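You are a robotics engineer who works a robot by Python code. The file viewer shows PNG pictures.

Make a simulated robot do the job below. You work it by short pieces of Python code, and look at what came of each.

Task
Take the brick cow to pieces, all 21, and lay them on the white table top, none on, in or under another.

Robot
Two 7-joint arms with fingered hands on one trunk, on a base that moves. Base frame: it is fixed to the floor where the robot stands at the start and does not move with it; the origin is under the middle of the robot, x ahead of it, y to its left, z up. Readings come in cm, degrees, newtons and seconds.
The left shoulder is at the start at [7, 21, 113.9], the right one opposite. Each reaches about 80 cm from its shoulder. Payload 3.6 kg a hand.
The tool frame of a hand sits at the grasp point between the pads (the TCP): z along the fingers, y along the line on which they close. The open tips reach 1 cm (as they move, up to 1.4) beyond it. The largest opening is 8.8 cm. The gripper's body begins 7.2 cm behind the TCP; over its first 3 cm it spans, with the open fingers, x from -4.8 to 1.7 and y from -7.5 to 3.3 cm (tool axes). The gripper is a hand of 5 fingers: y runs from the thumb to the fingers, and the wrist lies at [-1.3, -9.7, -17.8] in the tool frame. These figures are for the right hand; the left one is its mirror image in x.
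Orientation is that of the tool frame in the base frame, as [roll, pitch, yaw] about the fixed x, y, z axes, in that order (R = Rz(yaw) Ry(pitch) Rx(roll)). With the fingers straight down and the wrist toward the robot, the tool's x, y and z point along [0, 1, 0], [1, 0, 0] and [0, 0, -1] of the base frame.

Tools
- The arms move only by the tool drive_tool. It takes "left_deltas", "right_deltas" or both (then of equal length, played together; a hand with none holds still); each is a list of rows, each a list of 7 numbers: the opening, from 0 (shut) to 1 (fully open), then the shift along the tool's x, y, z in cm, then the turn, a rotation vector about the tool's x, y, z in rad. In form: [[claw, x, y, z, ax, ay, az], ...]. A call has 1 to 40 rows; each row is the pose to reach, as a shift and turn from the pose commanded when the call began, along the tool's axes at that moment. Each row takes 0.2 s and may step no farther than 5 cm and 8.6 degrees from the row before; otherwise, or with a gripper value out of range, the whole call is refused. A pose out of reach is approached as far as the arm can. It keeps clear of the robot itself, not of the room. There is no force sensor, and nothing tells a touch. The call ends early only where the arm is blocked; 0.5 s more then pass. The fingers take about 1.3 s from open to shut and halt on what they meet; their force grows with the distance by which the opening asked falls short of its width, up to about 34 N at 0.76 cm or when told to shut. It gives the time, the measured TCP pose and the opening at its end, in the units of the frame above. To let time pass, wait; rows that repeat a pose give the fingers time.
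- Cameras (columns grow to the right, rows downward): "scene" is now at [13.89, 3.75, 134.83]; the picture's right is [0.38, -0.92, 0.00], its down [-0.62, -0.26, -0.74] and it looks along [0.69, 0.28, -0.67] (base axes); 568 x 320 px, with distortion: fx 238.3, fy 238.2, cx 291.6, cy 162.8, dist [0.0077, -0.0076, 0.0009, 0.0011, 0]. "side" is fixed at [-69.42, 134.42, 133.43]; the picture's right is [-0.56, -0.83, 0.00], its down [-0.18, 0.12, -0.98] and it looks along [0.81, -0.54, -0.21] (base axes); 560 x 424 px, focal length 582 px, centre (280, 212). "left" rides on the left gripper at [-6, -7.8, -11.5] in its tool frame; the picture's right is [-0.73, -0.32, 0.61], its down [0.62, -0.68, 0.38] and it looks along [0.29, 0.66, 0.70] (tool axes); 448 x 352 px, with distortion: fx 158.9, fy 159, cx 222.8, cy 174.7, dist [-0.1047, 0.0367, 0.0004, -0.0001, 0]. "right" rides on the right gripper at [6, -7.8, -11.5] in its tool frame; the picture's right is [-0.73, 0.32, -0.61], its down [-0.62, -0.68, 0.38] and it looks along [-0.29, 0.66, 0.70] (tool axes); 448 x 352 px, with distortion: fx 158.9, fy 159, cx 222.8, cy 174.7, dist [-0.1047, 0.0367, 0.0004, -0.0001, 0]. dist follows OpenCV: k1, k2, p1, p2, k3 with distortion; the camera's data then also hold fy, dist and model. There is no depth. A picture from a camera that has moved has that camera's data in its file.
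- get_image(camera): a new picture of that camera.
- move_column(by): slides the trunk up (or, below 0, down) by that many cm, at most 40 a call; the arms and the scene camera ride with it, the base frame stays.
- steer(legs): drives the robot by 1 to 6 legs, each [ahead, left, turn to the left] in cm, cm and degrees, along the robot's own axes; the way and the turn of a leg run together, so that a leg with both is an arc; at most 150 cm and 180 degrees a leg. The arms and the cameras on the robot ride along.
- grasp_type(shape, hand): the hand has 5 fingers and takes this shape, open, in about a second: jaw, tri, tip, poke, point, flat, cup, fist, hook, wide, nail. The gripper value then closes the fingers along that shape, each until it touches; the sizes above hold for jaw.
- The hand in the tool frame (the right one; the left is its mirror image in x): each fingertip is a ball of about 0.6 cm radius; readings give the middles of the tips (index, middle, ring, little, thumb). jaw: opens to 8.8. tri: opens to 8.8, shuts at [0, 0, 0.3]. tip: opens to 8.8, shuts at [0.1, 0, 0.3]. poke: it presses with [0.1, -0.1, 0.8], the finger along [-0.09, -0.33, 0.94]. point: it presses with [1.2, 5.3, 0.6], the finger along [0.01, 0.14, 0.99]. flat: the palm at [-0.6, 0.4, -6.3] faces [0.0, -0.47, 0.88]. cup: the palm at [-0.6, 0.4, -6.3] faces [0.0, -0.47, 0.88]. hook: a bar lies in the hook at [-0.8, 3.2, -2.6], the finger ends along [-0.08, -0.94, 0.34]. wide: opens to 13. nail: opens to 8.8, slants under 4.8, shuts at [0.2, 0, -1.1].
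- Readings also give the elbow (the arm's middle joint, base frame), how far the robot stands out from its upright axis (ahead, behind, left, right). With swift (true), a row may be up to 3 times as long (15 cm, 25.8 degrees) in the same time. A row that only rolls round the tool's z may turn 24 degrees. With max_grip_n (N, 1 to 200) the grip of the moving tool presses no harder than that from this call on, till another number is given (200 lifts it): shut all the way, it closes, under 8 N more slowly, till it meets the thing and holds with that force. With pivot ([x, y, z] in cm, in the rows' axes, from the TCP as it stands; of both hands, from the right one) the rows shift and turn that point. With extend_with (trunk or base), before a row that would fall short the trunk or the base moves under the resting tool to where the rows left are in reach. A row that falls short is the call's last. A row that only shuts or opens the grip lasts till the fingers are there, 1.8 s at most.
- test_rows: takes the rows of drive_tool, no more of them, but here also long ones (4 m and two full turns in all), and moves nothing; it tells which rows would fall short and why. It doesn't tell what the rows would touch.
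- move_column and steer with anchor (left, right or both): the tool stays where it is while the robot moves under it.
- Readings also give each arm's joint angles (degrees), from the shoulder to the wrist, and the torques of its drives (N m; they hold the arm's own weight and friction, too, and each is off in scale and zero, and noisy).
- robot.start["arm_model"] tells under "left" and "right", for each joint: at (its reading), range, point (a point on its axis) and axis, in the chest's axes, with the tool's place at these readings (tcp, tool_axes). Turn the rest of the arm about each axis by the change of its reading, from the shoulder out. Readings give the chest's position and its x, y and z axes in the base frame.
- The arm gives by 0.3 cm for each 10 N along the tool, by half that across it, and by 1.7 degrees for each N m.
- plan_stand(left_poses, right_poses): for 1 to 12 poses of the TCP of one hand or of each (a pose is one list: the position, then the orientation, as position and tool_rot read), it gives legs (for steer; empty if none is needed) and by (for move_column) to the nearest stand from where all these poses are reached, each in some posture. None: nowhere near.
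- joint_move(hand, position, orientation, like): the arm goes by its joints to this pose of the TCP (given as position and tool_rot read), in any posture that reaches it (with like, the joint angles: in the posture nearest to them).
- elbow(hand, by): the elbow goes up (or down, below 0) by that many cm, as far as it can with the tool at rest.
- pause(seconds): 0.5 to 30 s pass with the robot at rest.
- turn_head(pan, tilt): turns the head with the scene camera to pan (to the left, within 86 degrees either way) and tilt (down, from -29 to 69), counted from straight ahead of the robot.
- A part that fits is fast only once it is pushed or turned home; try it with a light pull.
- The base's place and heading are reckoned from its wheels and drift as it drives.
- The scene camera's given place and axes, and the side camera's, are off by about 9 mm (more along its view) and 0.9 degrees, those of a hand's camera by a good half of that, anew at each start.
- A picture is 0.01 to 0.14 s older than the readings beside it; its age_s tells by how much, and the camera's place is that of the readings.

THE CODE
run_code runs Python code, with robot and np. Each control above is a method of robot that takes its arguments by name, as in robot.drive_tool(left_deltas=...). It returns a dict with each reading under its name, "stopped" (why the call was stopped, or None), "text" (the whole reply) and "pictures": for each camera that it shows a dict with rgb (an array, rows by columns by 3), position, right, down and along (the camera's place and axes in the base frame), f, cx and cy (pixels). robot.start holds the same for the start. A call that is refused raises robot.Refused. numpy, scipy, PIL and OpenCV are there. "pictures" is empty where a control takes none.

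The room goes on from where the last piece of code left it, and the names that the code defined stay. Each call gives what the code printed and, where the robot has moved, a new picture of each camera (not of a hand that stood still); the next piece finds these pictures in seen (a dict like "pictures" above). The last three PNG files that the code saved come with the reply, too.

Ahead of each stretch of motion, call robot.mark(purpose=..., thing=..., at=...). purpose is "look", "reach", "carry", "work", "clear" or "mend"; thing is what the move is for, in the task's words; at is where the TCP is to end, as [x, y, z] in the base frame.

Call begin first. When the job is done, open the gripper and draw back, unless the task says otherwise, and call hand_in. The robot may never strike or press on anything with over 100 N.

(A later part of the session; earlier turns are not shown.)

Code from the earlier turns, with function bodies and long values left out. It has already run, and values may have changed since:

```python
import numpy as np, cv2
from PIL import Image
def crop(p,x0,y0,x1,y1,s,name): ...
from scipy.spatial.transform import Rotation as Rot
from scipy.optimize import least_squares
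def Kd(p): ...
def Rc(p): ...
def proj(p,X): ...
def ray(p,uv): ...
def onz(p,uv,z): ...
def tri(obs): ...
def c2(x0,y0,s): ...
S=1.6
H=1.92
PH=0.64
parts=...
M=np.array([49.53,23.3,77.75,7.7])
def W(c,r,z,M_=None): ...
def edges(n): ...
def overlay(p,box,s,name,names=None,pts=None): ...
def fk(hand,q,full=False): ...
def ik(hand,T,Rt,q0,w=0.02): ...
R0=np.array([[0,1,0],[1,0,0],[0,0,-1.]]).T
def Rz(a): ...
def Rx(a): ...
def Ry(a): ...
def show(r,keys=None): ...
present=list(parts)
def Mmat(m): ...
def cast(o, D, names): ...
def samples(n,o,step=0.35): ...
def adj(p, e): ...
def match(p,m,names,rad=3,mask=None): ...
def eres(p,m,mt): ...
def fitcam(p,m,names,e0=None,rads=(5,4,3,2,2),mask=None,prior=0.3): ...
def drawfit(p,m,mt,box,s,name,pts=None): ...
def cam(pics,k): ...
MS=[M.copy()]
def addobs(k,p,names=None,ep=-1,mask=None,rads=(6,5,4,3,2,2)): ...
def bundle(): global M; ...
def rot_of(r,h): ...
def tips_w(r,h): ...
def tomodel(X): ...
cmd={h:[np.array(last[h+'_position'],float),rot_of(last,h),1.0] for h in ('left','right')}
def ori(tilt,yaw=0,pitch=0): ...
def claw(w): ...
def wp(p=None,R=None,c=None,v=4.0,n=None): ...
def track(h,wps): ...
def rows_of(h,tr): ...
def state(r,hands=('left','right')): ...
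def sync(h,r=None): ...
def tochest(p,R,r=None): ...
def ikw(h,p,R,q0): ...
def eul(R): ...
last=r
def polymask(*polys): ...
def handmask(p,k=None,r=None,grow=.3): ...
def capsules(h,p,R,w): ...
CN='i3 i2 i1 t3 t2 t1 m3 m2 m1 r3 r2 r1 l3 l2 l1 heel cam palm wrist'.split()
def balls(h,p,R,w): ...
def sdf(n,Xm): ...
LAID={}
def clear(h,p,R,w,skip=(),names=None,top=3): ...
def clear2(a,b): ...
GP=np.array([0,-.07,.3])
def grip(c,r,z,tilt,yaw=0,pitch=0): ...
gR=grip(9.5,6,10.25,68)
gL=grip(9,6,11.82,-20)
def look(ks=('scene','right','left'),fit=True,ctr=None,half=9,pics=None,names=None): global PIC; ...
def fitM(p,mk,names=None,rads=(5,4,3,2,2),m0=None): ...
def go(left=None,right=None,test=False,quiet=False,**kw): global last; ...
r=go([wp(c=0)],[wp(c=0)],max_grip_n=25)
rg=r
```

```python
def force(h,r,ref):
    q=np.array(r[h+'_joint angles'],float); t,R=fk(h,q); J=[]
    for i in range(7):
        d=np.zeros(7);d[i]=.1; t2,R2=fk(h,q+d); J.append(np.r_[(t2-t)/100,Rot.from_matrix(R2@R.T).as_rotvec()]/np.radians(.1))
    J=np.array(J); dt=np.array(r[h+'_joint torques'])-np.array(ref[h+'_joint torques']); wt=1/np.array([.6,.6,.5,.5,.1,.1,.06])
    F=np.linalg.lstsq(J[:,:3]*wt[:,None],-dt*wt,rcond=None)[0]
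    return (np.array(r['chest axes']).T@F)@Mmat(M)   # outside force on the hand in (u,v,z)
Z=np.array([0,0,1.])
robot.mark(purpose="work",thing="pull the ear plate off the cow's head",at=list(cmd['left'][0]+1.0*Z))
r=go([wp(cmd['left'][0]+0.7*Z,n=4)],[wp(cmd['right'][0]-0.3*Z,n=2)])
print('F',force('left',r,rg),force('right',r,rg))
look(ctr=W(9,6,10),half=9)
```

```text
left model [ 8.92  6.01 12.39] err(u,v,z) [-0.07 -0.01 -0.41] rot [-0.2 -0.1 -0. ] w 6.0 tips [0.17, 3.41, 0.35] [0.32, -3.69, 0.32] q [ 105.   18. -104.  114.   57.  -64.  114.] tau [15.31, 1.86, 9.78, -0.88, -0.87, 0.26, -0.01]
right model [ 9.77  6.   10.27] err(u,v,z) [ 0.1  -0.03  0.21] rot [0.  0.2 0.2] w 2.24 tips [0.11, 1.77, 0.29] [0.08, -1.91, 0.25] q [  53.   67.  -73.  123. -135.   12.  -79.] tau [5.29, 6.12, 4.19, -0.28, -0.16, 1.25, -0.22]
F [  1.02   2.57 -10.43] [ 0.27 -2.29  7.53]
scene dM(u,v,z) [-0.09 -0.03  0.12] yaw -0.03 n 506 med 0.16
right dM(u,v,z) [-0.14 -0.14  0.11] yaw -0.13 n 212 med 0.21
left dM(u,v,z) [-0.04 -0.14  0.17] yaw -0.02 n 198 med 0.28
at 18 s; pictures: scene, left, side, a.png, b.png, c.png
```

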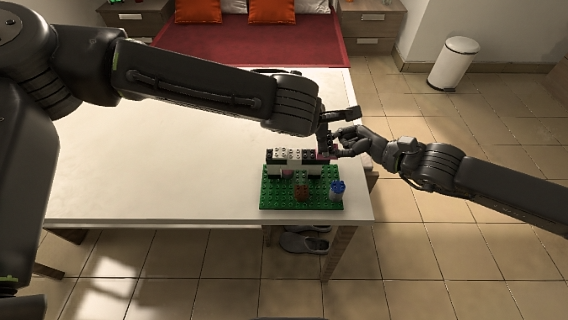

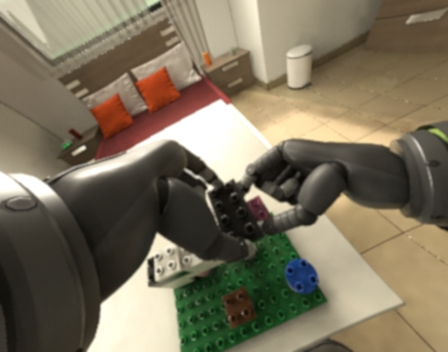

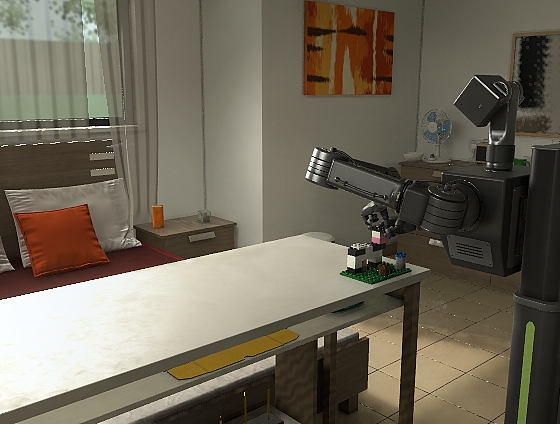

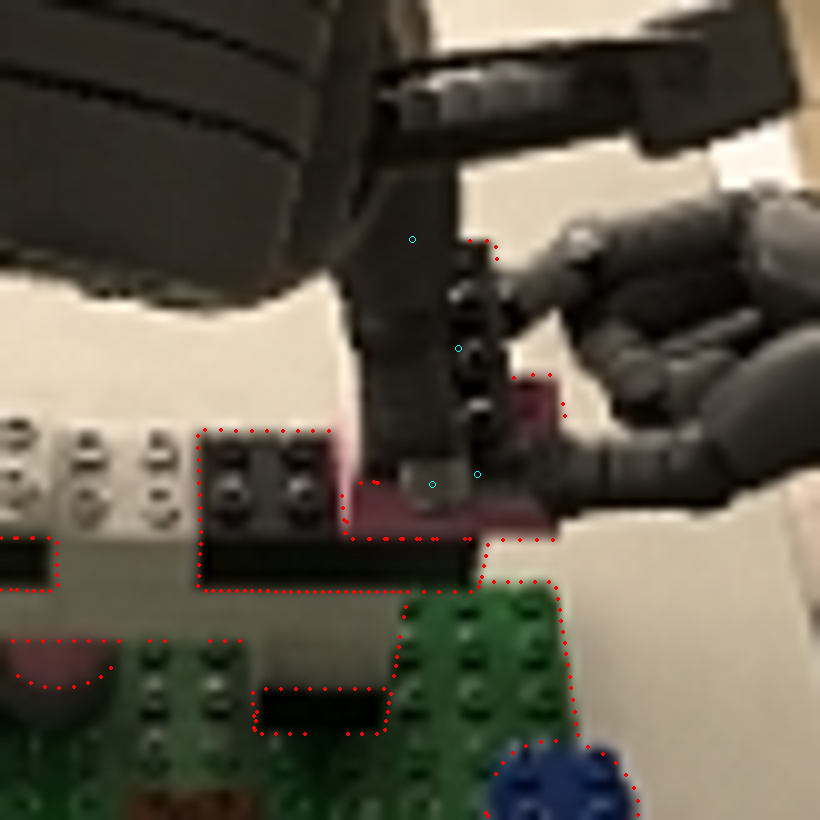

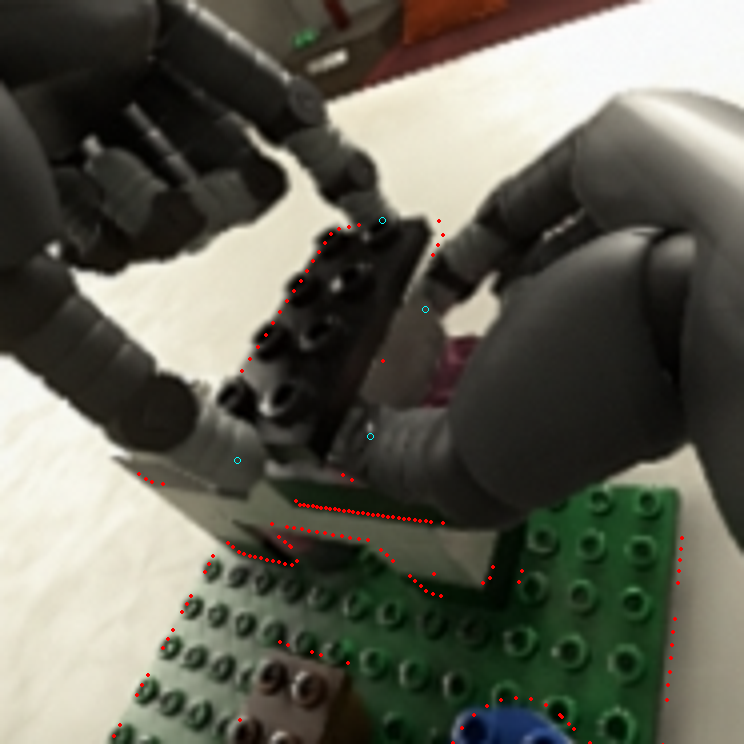

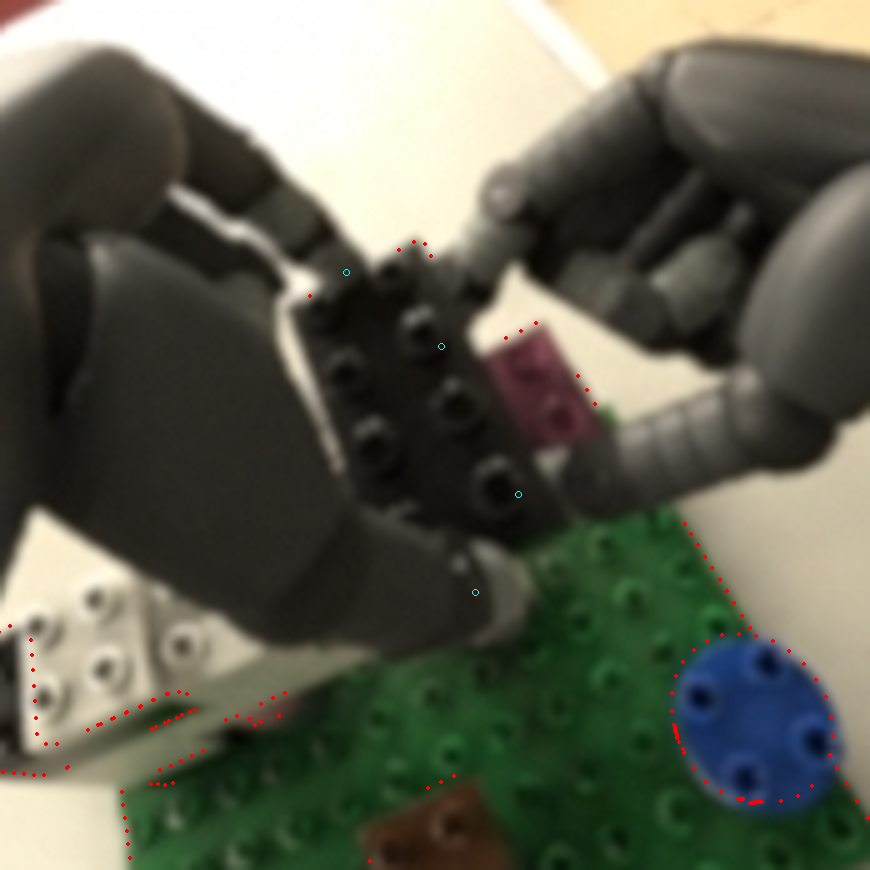

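```python
def axes(): A_=Mmat(M); return A_[:,0],A_[:,1]
def about(h,piv,axis,deg,shift=0,base=None):
    p,R=(cmd[h][:2] if base is None else base); Q=Rot.from_rotvec(np.radians(deg)*np.array(axis)).as_matrix(); return piv+Q@(p-piv)+shift,Q@R
U,V=axes()
r=go([wp(*about('left',W(9,5,11.52),U,8,-0.1*Z),n=4)],[wp(cmd['right'][0]-0.25*Z,n=2)],max_grip_n=34)
print('F',force('left',r,rg),force('right',r,rg))
look(ctr=W(9,6,10),half=9)
for h in ('left','right'): print(h,tomodel(tips_w(last,h)[[0,4]]))
```

```text
left model [ 8.97  5.95 12.96] err(u,v,z) [0.   0.08 0.04] rot [-0.1  0.2  0.1] w 4.63 tips [-0.07, 3.74, 0.2] [-0.11, -3.19, 0.29] q [ 105.   18. -106.  118.   47.  -68.  120.] tau [10.72, 0.56, 6.05, -0.98, -0.41, 0.13, -0.09]
right model [ 9.8   5.87 10.03] err(u,v,z) [ 0.15 -0.23  0.22] rot [0.3 0.2 0.3] w 2.57 tips [0.12, 2.05, 0.25] [0.24, -1.52, 0.21] q [  53.   67.  -73.  123. -135.   11.  -79.] tau [5.03, 5.98, 3.02, -1.23, -0.06, 1.72, -0.31]
F [-2.55 -1.58  1.6 ] [ 1.34 -3.76 10.25]
scene dM(u,v,z) [-0.12  0.33  0.05] yaw -0.55 n 473 med 0.15
right dM(u,v,z) [-0.04  0.19  0.18] yaw -0.49 n 191 med 0.20
left dM(u,v,z) [-0.06  0.12  0.04] yaw -0.34 n 233 med 0.33
left [[ 9.05  8.28 13.31]
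 [ 9.1   3.99 12.29]]
right [[ 9.62  7.15 10.06]
 [ 9.62  4.92 10.17]]
at 20 s; pictures: scene, right, left, side, a.png, b.png, c.png
```

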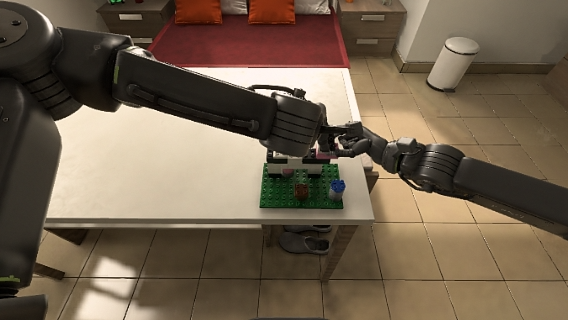

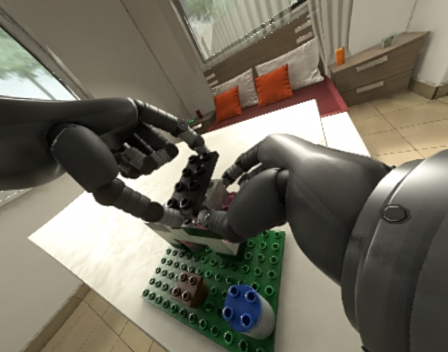

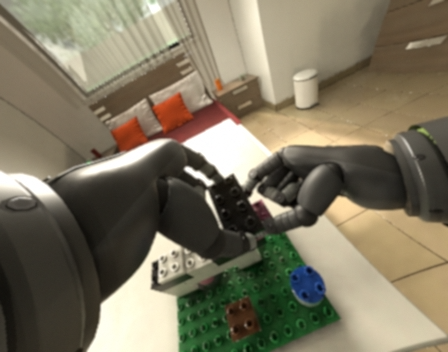

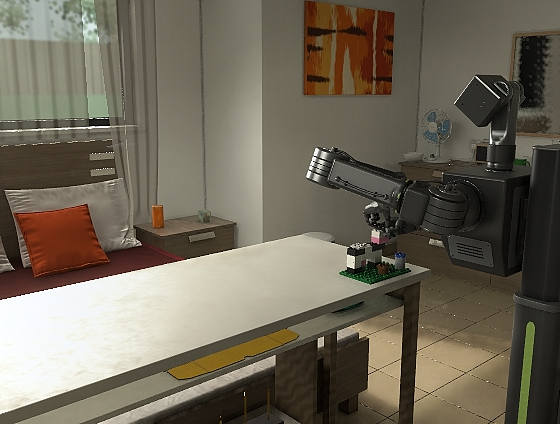

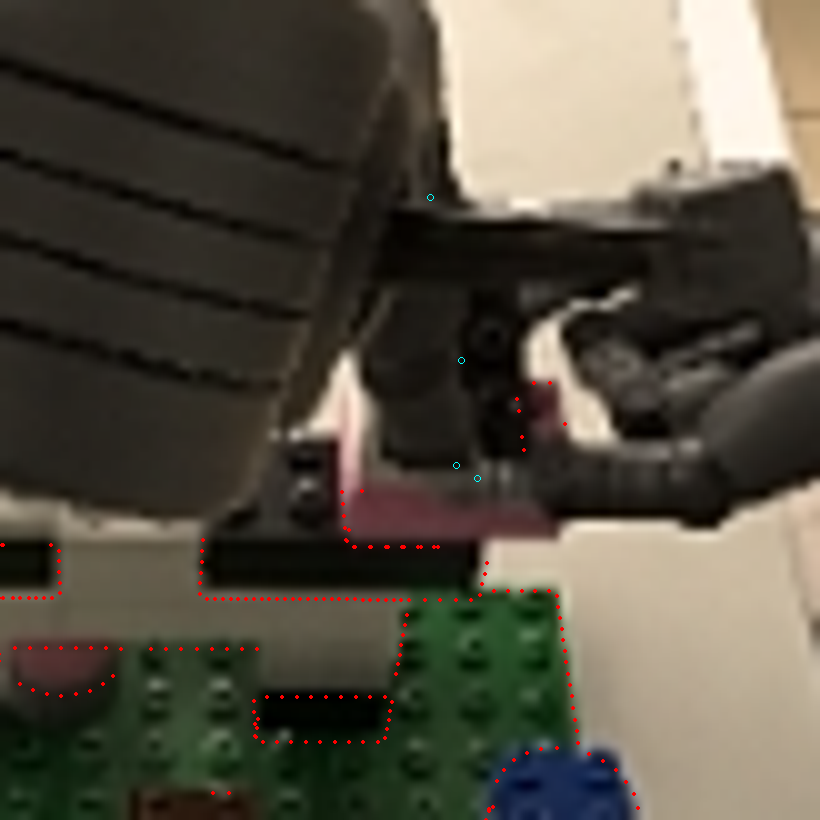

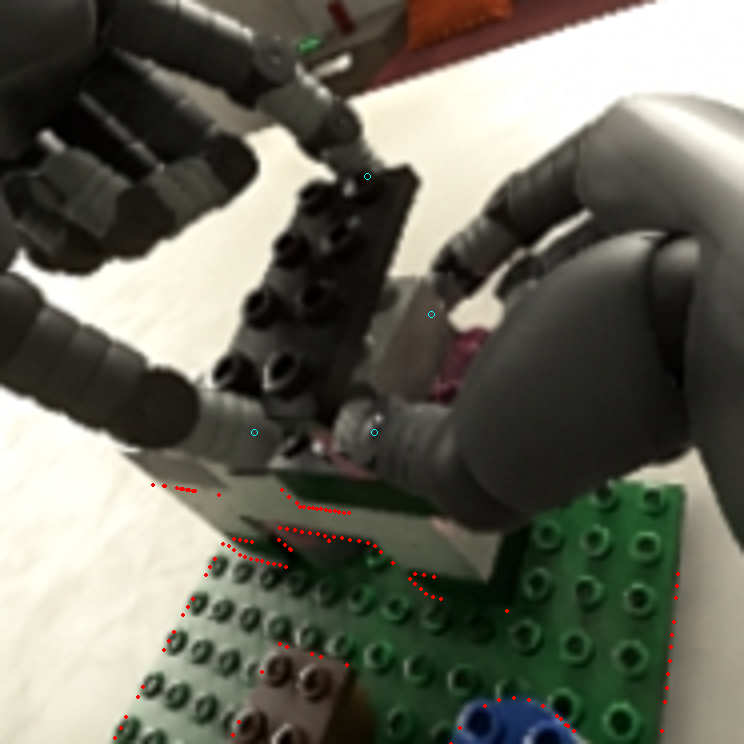

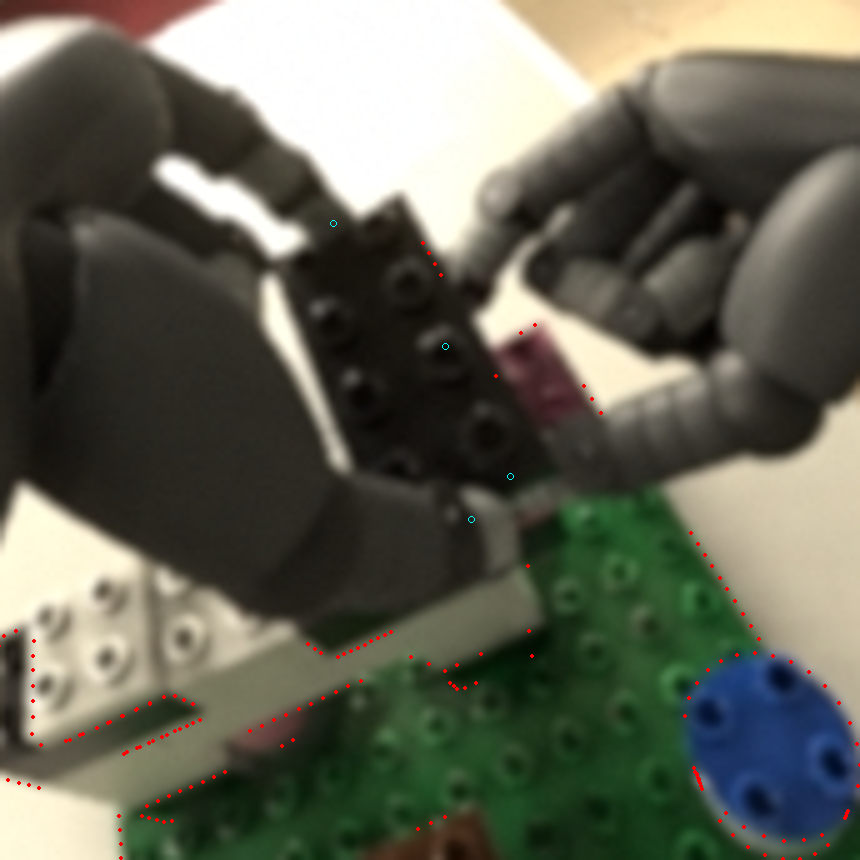

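```python
M0=M.copy(); ZT=M0[2]-PH
def T(u,v,z=0): return W(u/S,v/S,z-PH,M0)      # table coordinates, cm
def totable(X): return (np.array(X)-M0[:3])@Mmat(M0)+[0,0,PH]
def oriT(tilt,yaw=0,pitch=0): return Rz(M0[3]+yaw)@Rx(tilt)@Ry(pitch)@R0
def track(h,wps):
    p,R,c=cmd[h]; out=[]
    for w in wps:
        p2=p if w['p'] is None else np.array(w['p'],float); R2=R if w['R'] is None else w['R']; c2_=c if w['c'] is None else w['c']
        rv=Rot.from_matrix(R.T@R2).as_rotvec()
        n=w['n'] or max(1,int(np.ceil(max(np.linalg.norm(p2-p)/w['v'],np.degrees(np.linalg.norm(rv))/8.0)-1e-6)))
        for i in range(1,n+1):
            t=i/n; out.append([p+(p2-p)*t,R@Rot.from_rotvec(rv*t).as_matrix(),c2_])
        p,R,c=p2,R2,c2_
    return out
def bez(p0,R0_,ctrl,p1,R1,c=None,vmax=4.2,v0=1.2,v1=0.8,acc=1.1,rs=(0.1,0.85)):
    # smooth curve through control points, eased speed; turn spread over the part rs of the way
    from scipy.special import comb
    Pn=np.array([p0,*ctrl,p1]); k=len(Pn)-1; t=np.linspace(0,1,300)[:,None]
    X=sum(comb(k,i)*t**i*(1-t)**(k-i)*Pn[i] for i in range(k+1)); s=np.r_[0,np.cumsum(np.linalg.norm(np.diff(X,axis=0),axis=1))]; L=s[-1]
    rv=Rot.from_matrix(R0_.T@R1).as_rotvec(); ang=np.degrees(np.linalg.norm(rv))
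    v=np.minimum(vmax,np.minimum(np.sqrt((v0*.6)**2+2*acc*s),np.sqrt((v1*.6)**2+2*acc*.7*(L-s))))
    fr=np.clip((s/L-rs[0])/(rs[1]-rs[0]),0,1)
    dt=np.maximum(np.diff(s)/v[1:],np.diff(fr)*ang/8.0); tt=np.r_[0,np.cumsum(dt)]; n=int(np.ceil(tt[-1]))
    out=[]
    for q in np.arange(1,n+1)*tt[-1]/n:
        out.append(wp(np.array([np.interp(q,tt,X[:,j]) for j in range(3)]),R0_@Rot.from_rotvec(rv*np.interp(q,tt,fr)).as_matrix(),c,n=1))
    return out
def pathclear(h,wps,w,skip=(),start=0,names=None):
    res=[(clear(h,p,R,w,skip,names,1)[0],i) for i,(p,R,c) in enumerate(track(h,wps)) if i>=start]; return sorted(res)[:2]
def pathclear2(wl,wr,a,b):
    tl=track('left',wl) if wl else [cmd['left']]; tr=track('right',wr) if wr else [cmd['right']]; n=max(len(tl),len(tr))
    return min((clear2((*tl[min(i,len(tl)-1)][:2],a),(*tr[min(i,len(tr)-1)][:2],b))[:3],i) for i in range(n))
present.remove('ears')
Rp=oriT(-20); pe=T(-9,4.5,0.8)-Rp@GP
p0,Ra,_=cmd['left']
wl=bez(p0,Ra,[p0+5*Z,T(-4,6,20),pe+9*Z],pe,Rp)
gR=grip(10.25,6,8.62,45)
p0=cmd['right'][0]
wr=[wp(p0+.35*Z,n=2),wp(c=claw(4.8),n=3),wp(gR[0]+0.2*V,gR[1],n=4)]
print(pathclear('left',wl,6.4),pathclear('right',wr,4.8,start=4),pathclear2(wl,wr,6.4,4.8))
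if go(wl,wr,test=True):
    robot.mark(purpose="carry",thing="cow's black ear plate",at=list(pe))
    r=go(wl,wr,max_grip_n=12)
    look(ks=('scene','right','left'),ctr=W(0,4,2),half=14)
```

```text
[((0.08, 'table', 't3'), 11), ((0.82, 'table', 't3'), 10)] [((0.32, 'pink', 'm2'), 4), ((0.49, 'pink', 'm2'), 5)] ((2.28, 't3', 't3'), 0)
12 rows: ['every row is in reach']
left model [-5.77  2.81  0.46] err(u,v,z) [-0.13 -0.08  0.02] rot [-0.1  0.2  0. ] w 5.93 tips [0.05, 3.4, 0.41] [0.05, -3.75, 0.34] q [  96.   65. -122.  135.   30.  -47.  102.] tau [7.19, -0.66, 5.23, 1.67, -0.25, 0.24, -0.06]
right model [10.35  6.13  8.93] err(u,v,z) [-0.06 -0.05  0.1 ] rot [-0.1 -0.1 -0.2] w 4.76 tips [0.06, 3.03, 0.34] [0.02, -3.12, 0.21] q [  69.   65.  -82.  127. -130.   36.  -88.] tau [9.22, 1.61, 6.61, 1.38, -0.11, -0.48, -0.13]
scene dM(u,v,z) [-0.09  0.3   0.07] yaw -0.39 n 523 med 0.14
right dM(u,v,z) [0.01 0.2  0.08] yaw -0.23 n 261 med 0.22
left dM(u,v,z) [0.07 0.1  0.2 ] yaw -0.40 n 242 med 0.34
at 24 s; pictures: scene, right, left, side, a.png, b.png, c.png
```

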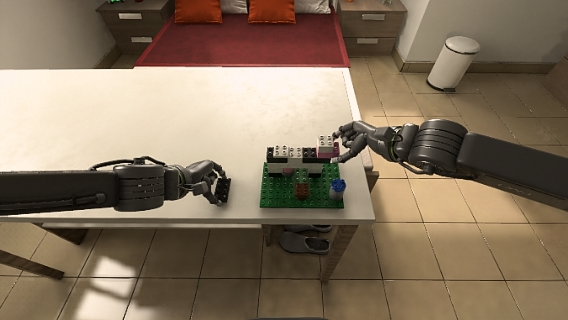

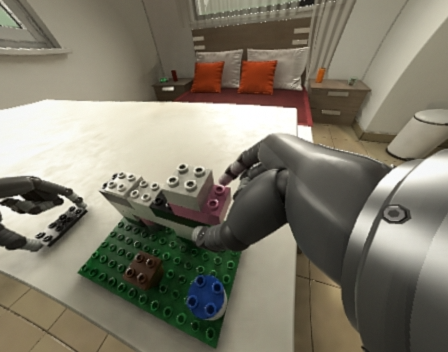

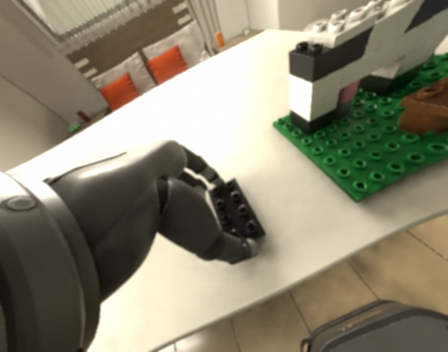

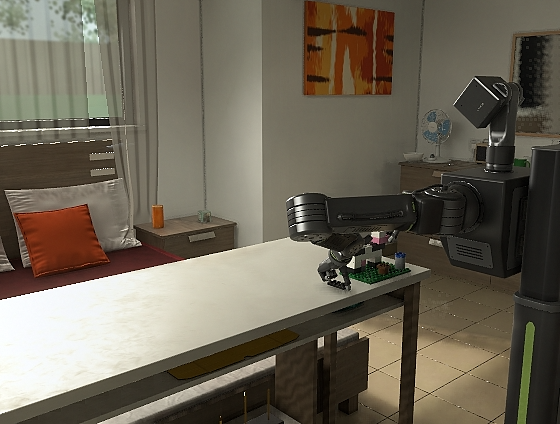

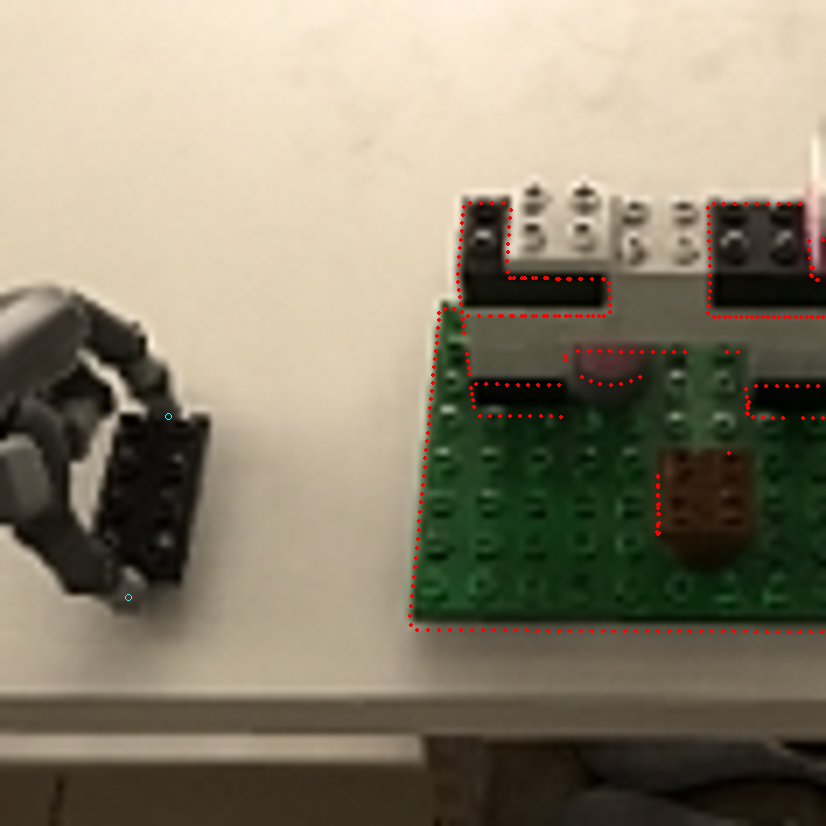

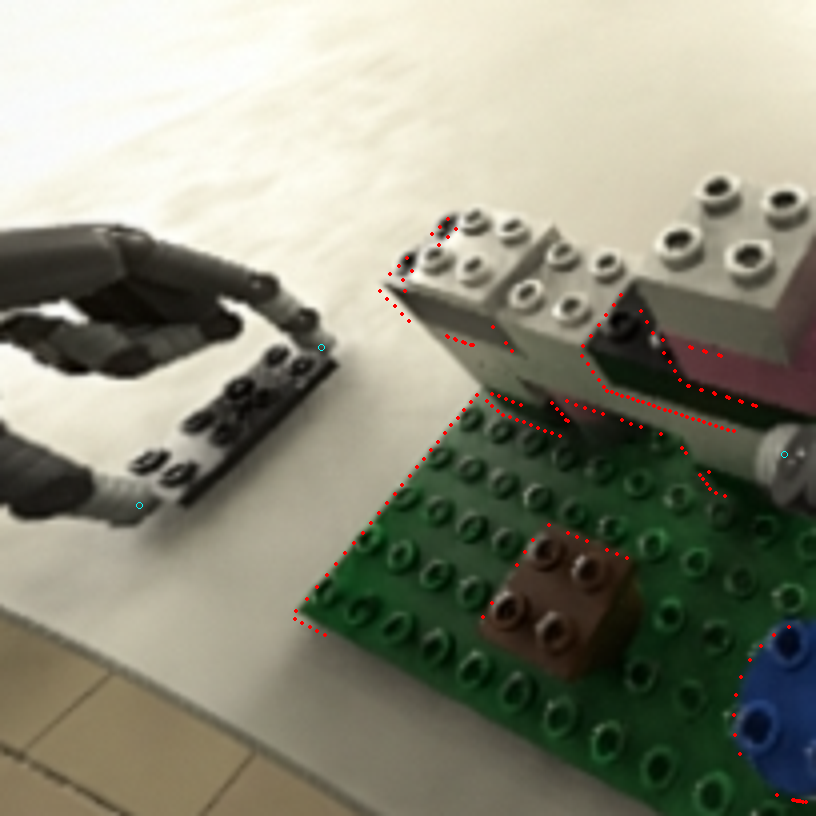

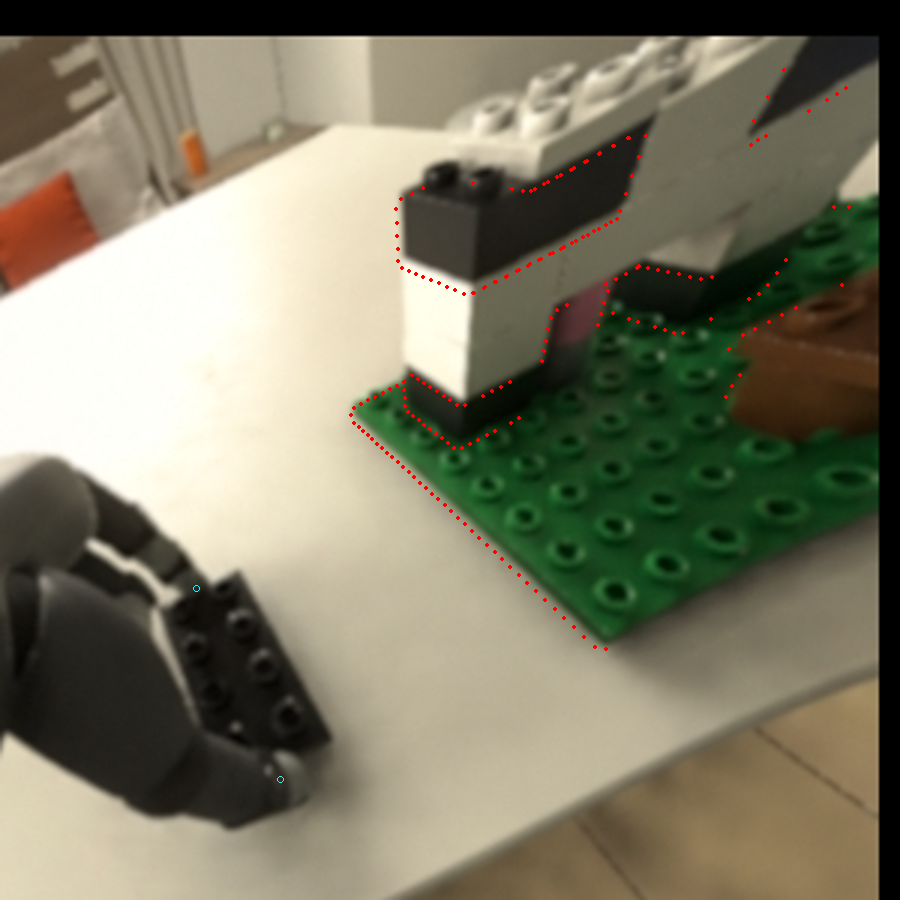

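```python
def locate(pics=None,ks=('scene','right','left'),names=None,rads=(5,4,3,2,2),setM=True,freez=False):
    global M
    pics=pics or PIC; names=present if names is None else names; m=M.copy()
    ps={k:cam(pics,k) for k in ks if k in pics}; mk={k:handmask(p,k) for k,p in ps.items()}
    for rad in rads:
        mts={k:match(p,m,names,rad,mk[k]) for k,p in ps.items()}; mts={k:v for k,v in mts.items() if v is not None and len(v[0])>25}
        def f(x):
            r=[(x[:4]-M)*[.3,.3,1 if freez else 100,.3]]
            for i,(k,mt) in enumerate(mts.items()):
                d=x[4+6*i:10+6*i]; rs=eres(adj(ps[k],d),x[:4],mt); fs=max(.4,rad/5); rs=np.sign(rs)*fs*np.sqrt(np.log1p((rs/fs)**2))
                r+=[rs/(0.25*np.sqrt(max(1,len(rs)/30))),d/np.array([.07,.07,.07,.15,.15,.15])]
            return np.concatenate(r)
        m=least_squares(f,np.r_[m,np.zeros(6*len(mts))],max_nfev=15).x[:4]
    c=W(6,6,0,m)-W(6,6,0); print('plate moved (u,v,z)',c@Mmat(M),'yaw %.2f'%(m[3]-M[3]),'| total',totable(W(6,4,0,m))-[9.6,6.4,PH],'%.1f'%(m[3]-M0[3]),{k:(len(v[0]),round(float(np.median(abs(eres(ps[k],m,v)))),2)) for k,v in mts.items()})
    if setM: M=m
    return m
locate()
def enh(p,box,s,name,lo=None,hi=None):
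    x0,y0,x1,y1=box; g=p['rgb'][y0:y1,x0:x1].astype(np.float32); g=cv2.resize(g,None,fx=s,fy=s,interpolation=cv2.INTER_CUBIC)
    b=cv2.GaussianBlur(g,(0,0),s*2.5); Image.fromarray(np.clip(b+(g-b)*4,0,255).astype(np.uint8)).save(name)
enh(PIC['left'],(275,0,448,150),6,'a.png');enh(PIC['right'],(95,160,235,270),7,'b.png');enh(PIC['scene'],(255,125,355,215),9,'c.png')
```

```text
plate moved (u,v,z) [0.06 0.17 0.  ] yaw -0.31 | total [0.05 0.17 0.  ] -0.3 {'scene': (519, 0.39), 'right': (255, 0.29), 'left': (170, 1.25)}
at 24 s; pictures: a.png, b.png, c.png
```

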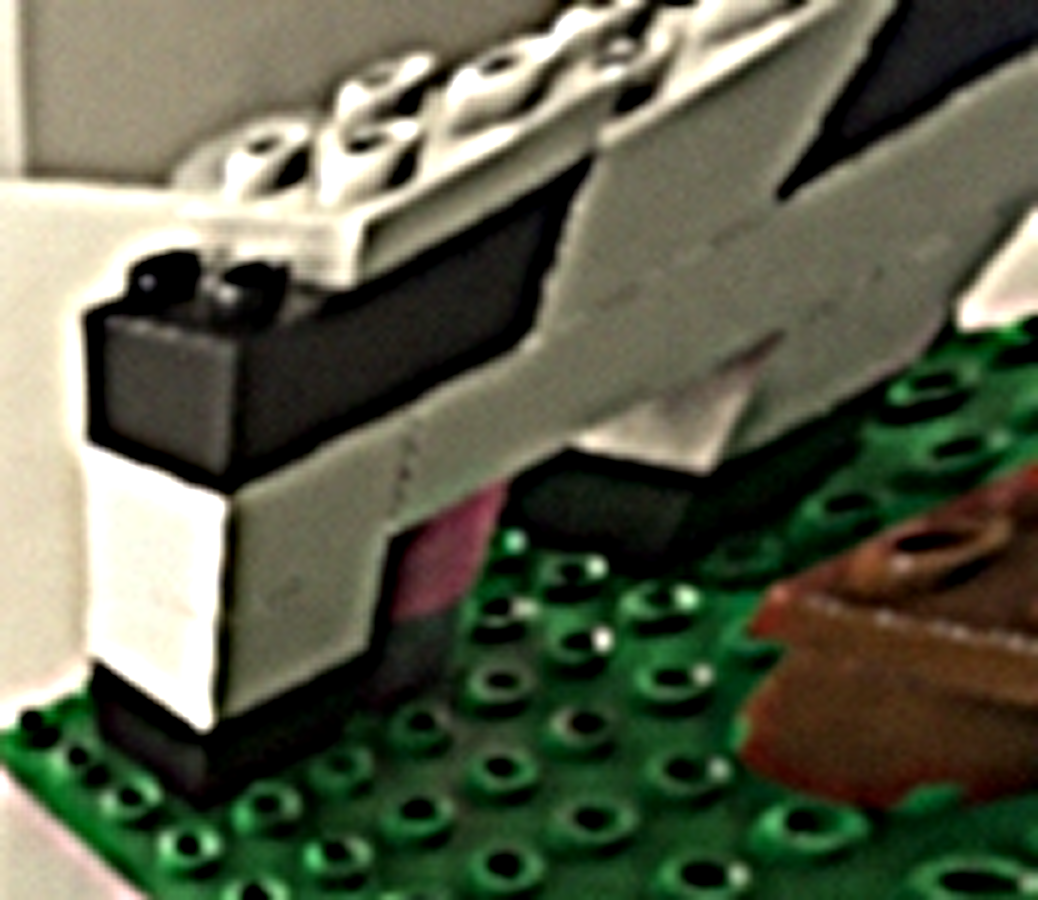

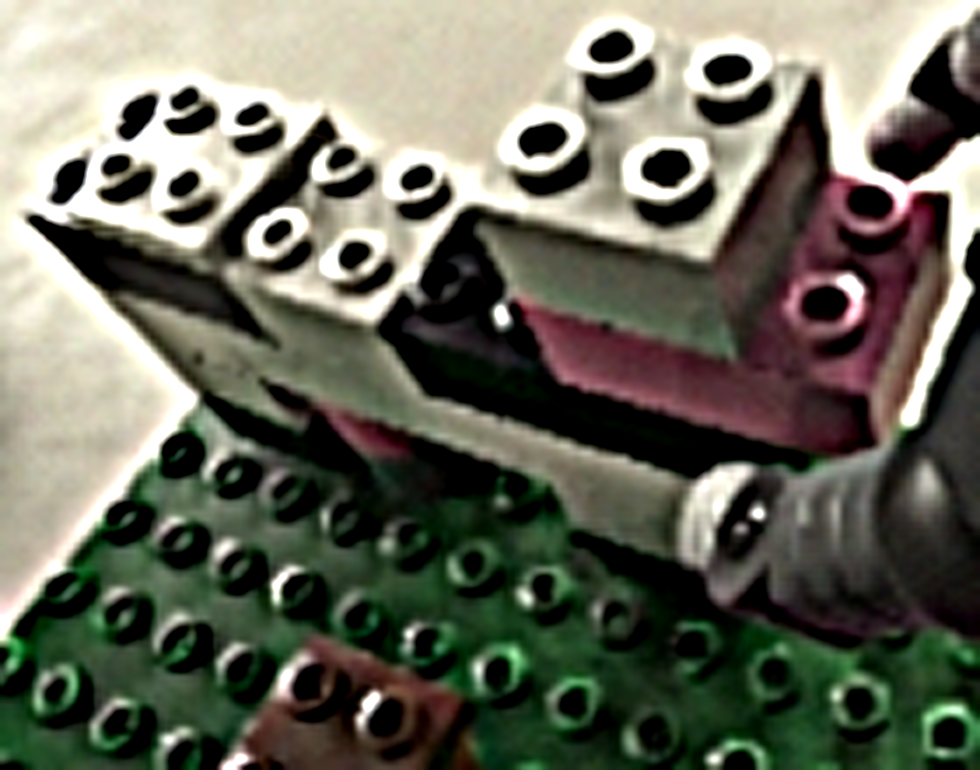

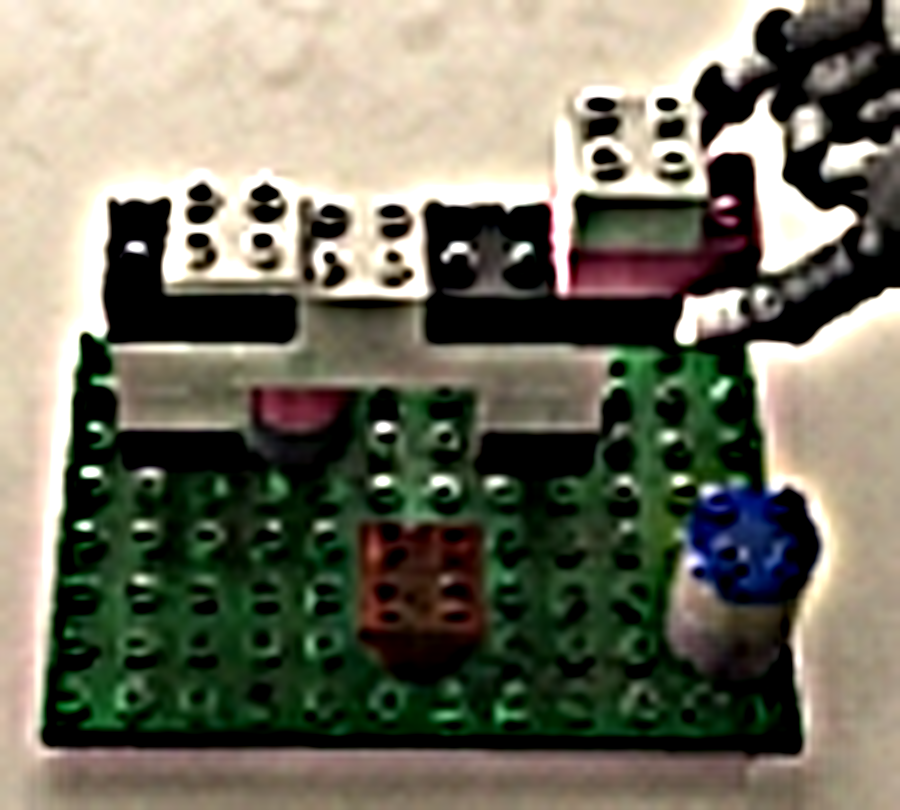

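```python
parts['bodyR']=(1,3,5,7,2*H,3*H,0);parts['bodyF']=(3,9,5,7,2*H,3*H,0)
MS.append(M.copy())
for k in ('scene','right','left'): addobs(k,PIC[k],mask=handmask(cam(PIC,k),k),rads=(5,4,3,2,2))
bundle()
LAID['ears']=(T(-9,4.5,.5),np.array([1.6,3.2,.5]))
gL=grip(8.85,6,10.65,-30); gR=grip(10.25,6,8.58,45)
p0,Ra,_=cmd['left']
wl=[wp(c=claw(7.6),n=2)]+bez(p0,Ra,[p0+14*Z,gL[0]-12*gL[1][:,2]],gL[0],gL[1])
for w_ in wl[5:]: w_['c']=claw(4.8)
wr=[wp(gR[0]-0.08*Z,gR[1],n=3)]
print(pathclear('left',wl[:5],7.6),pathclear('left',wl,4.8,start=5),pathclear2(wl,wr,4.8,4.8))
if go(wl,wr,test=True):
    robot.mark(purpose="reach",thing="cow's white head brick",at=list(gL[0]))
    r=go(wl,wr); rf=r
    look(ctr=W(9,6,9),half=8)
    for h in ('left','right'): print(h,tomodel(tips_w(last,h)[[0,4]]))
```

```text
scene fit [ 0.24 -0.23  0.04 -0.34 -0.16 -0.03] n 510 525 med 0.15
right fit [ 0.06  0.14  0.03  0.28 -0.08  0.02] n 249 267 med 0.21
left fit [-0.03  0.13  0.28  0.11  0.09 -0.24] n 220 241 med 0.24
scene [ 0.53 -0.15 -1.31  0.37  0.24 -0.08]
right [ 0.48  0.29  0.43  0.09  0.16 -0.18]
left [-0.45 -0.02  0.25  0.86 -0.37  0.11]
M [50.   22.83 78.74  7.33] sd z 0.05 [0.06 0.05 0.13] cost 292.0 max d [0.1  0.1  0.12 0.13 0.25 0.11]
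[((0.06, 'table', 't3'), 0), ((0.06, 'table', 't3'), 1)] [((0.71, 'head', 't3'), 13), ((0.72, 'head', 't3'), 12)] ((1.66, 't3', 't3'), 13)
14 rows: ['every row is in reach']
left model [ 8.84  6.05 10.99] err(u,v,z) [0.14 0.01 0.08] rot [-0.  -0.1 -0. ] w 4.87 tips [0.06, 3.05, 0.32] [-0.02, -2.99, 0.38] q [ 101.   24. -106.  117.   47.  -56.  121.] tau [11.73, 0.86, 6.26, -0.03, -0.32, 0.25, -0.09]
right model [10.39  6.    8.68] err(u,v,z) [ 0.01 -0.07 -0.03] rot [-0.1  0.   0.1] w 4.76 tips [0.06, 3.03, 0.34] [0.02, -3.12, 0.21] q [  69.   65.  -82.  127. -131.   36.  -88.] tau [9.41, 2.06, 7.15, 1.91, -0.03, -0.33, -0.09]
scene dM(u,v,z) [-0.11  0.08  0.1 ] yaw -0.16 n 472 med 0.13
right dM(u,v,z) [-0.03  0.02  0.09] yaw 0.03 n 181 med 0.22
left dM(u,v,z) [-0.13  0.    0.04] yaw 0.27 n 179 med 0.29
left [[ 8.91  7.96 10.68]
 [ 8.97  4.18 10.67]]
right [[10.21  7.89  8.48]
 [10.29  4.05  8.55]]
at 28 s; pictures: scene, left, side, a.png, b.png, c.png
```

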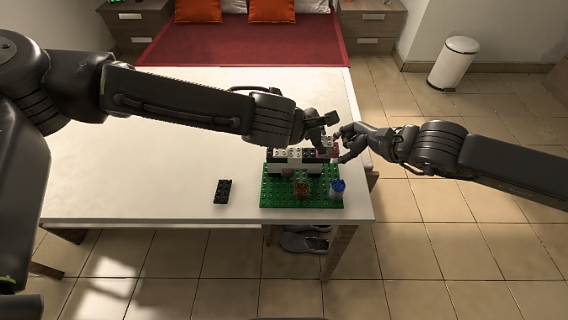

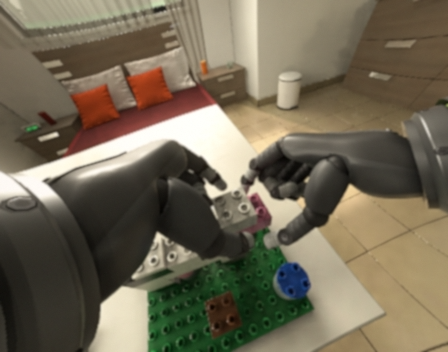

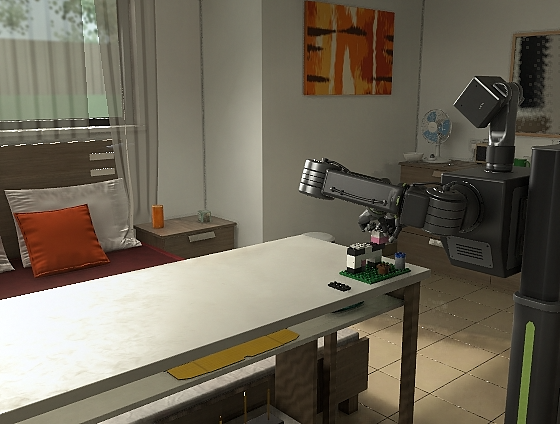

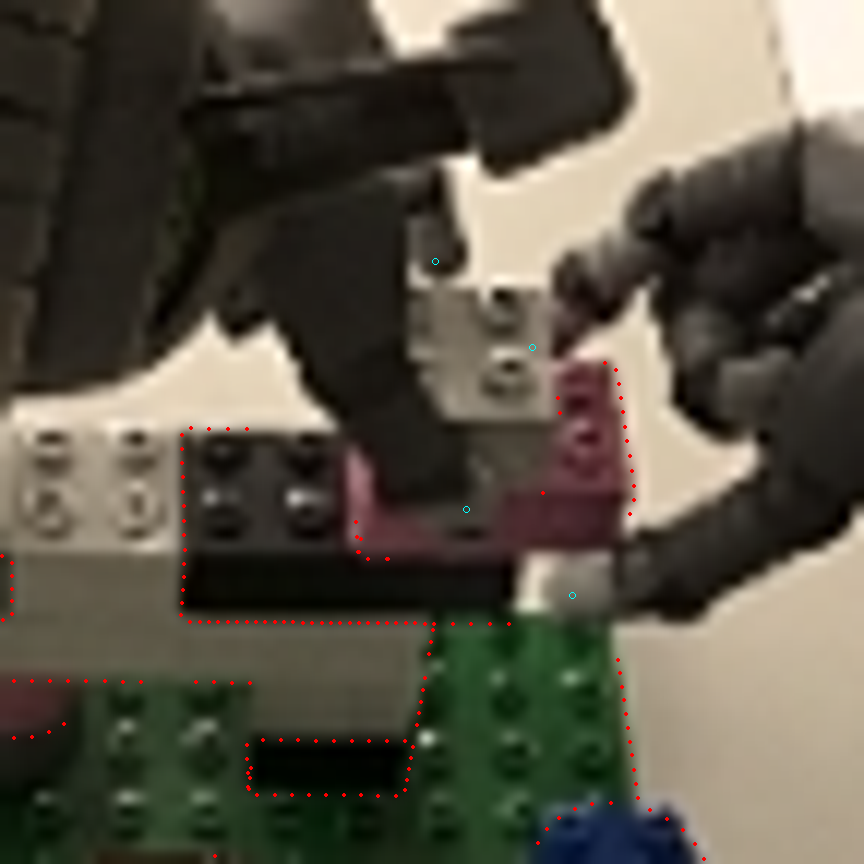

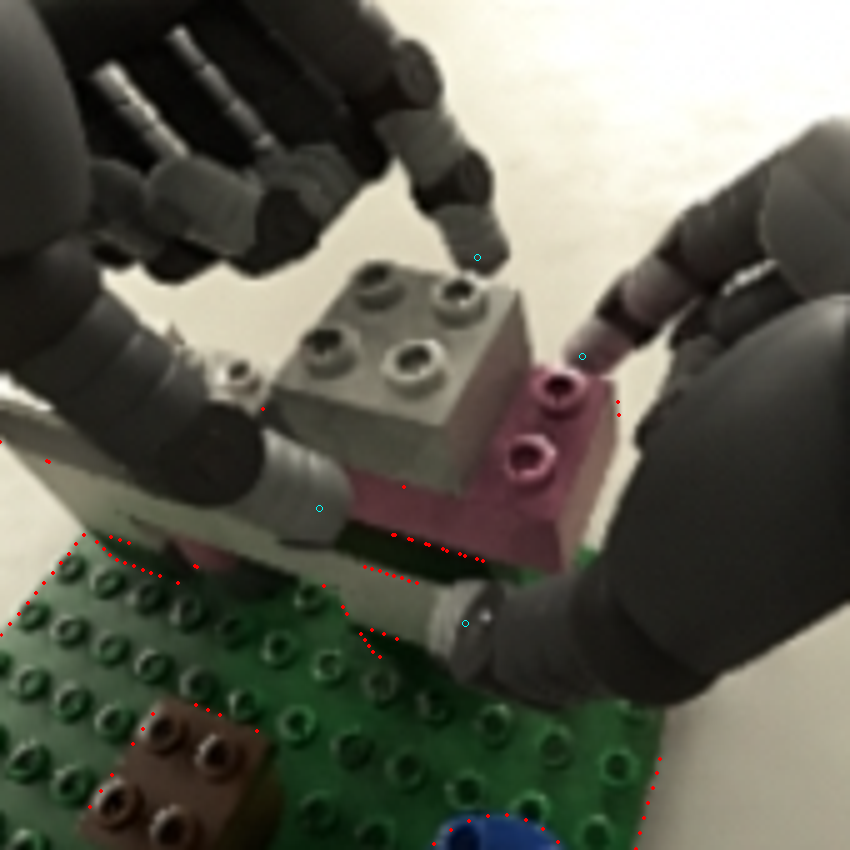

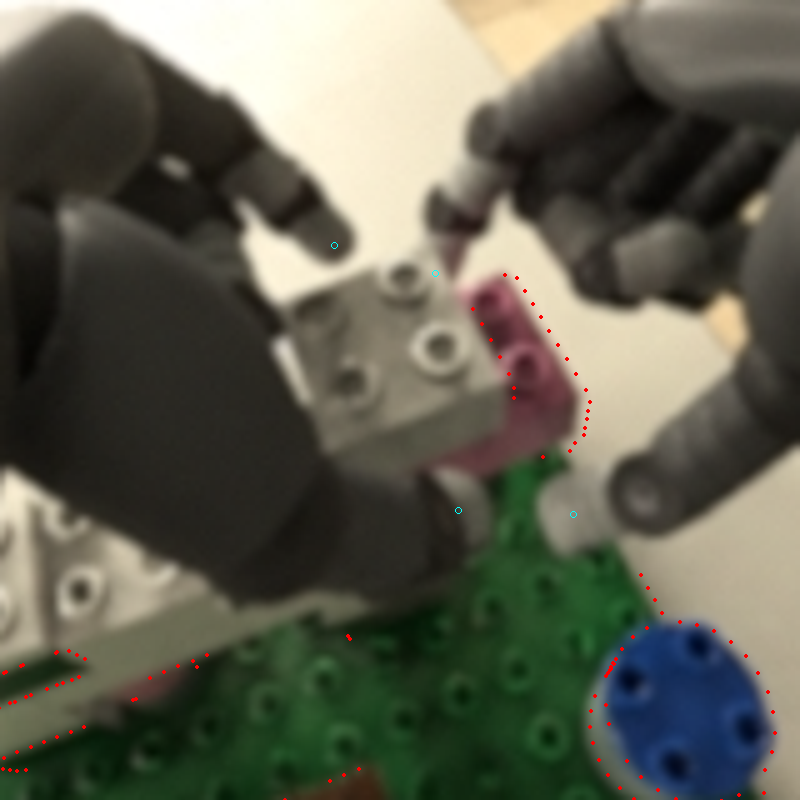

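```python
gR=grip(9.55,6.04,8.58,45); gL=grip(8.72,5.97,10.6,-30)
print(clear('right',*gR,3.0,skip=['pink']),clear2((*gL,3.0),(*gR,3.0)))
robot.mark(purpose="reach",thing="cow's white head brick",at=list(gL[0]))
r=go([wp(*gL,n=2)],[wp(*gR,n=2)],quiet=True); rf=r
r=go([wp(c=0)],[wp(c=0)],max_grip_n=28)
def F2(r): print('F L',force('left',r,rf),'R',force('right',r,rf))
F2(r)
robot.mark(purpose="work",thing="pull the head brick off the muzzle",at=list(cmd['left'][0]+1.0*Z))
r=go([wp(cmd['left'][0]+0.9*Z,n=4)],[wp(cmd['right'][0]-0.6*Z,n=3)]); F2(r)
look(ctr=W(9,6,9),half=8)
for h in ('left','right'): print(h,tomodel(tips_w(last,h)[[0,4]]))
```

```text
[(-0.08, 'pink', 'm2'), (0.19, 'head', 't3'), (0.25, 'neck', 't3')] (0.93, 't3', 't3', 'cams', 3.9)
left model [ 8.58  5.97 10.93] err(u,v,z) [-0.08 -0.07  0.07] rot [-0.  -0.1 -0. ] w 2.19 tips [0.07, 1.91, 0.28] [0.02, -1.8, 0.22] q [ 101.   24. -106.  117.   47.  -56.  121.] tau [11.6, 0.45, 6.71, -0.49, -0.5, 0.2, -0.03]
right model [9.68 6.02 8.66] err(u,v,z) [-0.01 -0.11 -0.13] rot [-0.1  0.1  0.2] w 2.4 tips [0.05, 1.82, 0.31] [0.05, -1.9, 0.25] q [  69.   63.  -81.  127. -133.   37.  -86.] tau [9.77, 2.26, 6.94, 1.98, -0.07, -0.46, -0.18]
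F L [-0.64 -0.97 -0.44] R [-2.28  2.63 -1.71]
left model [ 8.67  5.98 11.75] err(u,v,z) [ 0.07 -0.06 -0.01] rot [ 0.1 -0.1  0. ] w 2.15 tips [0.07, 1.91, 0.28] [0.15, -1.74, 0.24] q [ 103.   24. -106.  117.   48.  -56.  121.] tau [10.9, 0.02, 6.22, -0.15, -0.37, 0.13, -0.02]
right model [9.67 5.96 8.57] err(u,v,z) [-0.01 -0.2   0.38] rot [0.2 0.  0.1] w 2.42 tips [0.07, 1.93, 0.31] [0.25, -1.9, 0.22] q [  68.   63.  -81.  127. -134.   37.  -85.] tau [5.42, 2.76, 1.88, 0.18, 0.16, 1.27, -0.4]
F L [-0.83 -0.9   0.97] R [-1.62  0.96 10.61]
scene dM(u,v,z) [-0.43  0.4   0.06] yaw -1.36 n 479 med 0.16
right dM(u,v,z) [-0.45  0.31  0.01] yaw -1.01 n 205 med 0.25
left dM(u,v,z) [-0.41  0.23  0.07] yaw -0.94 n 227 med 0.28
left [[ 8.72  7.17 11.48]
 [ 8.66  4.89 11.47]]
right [[9.51 7.17 8.41]
 [9.47 4.77 8.59]]
at 32 s; pictures: scene, right, left, side, a.png, b.png, c.png
```

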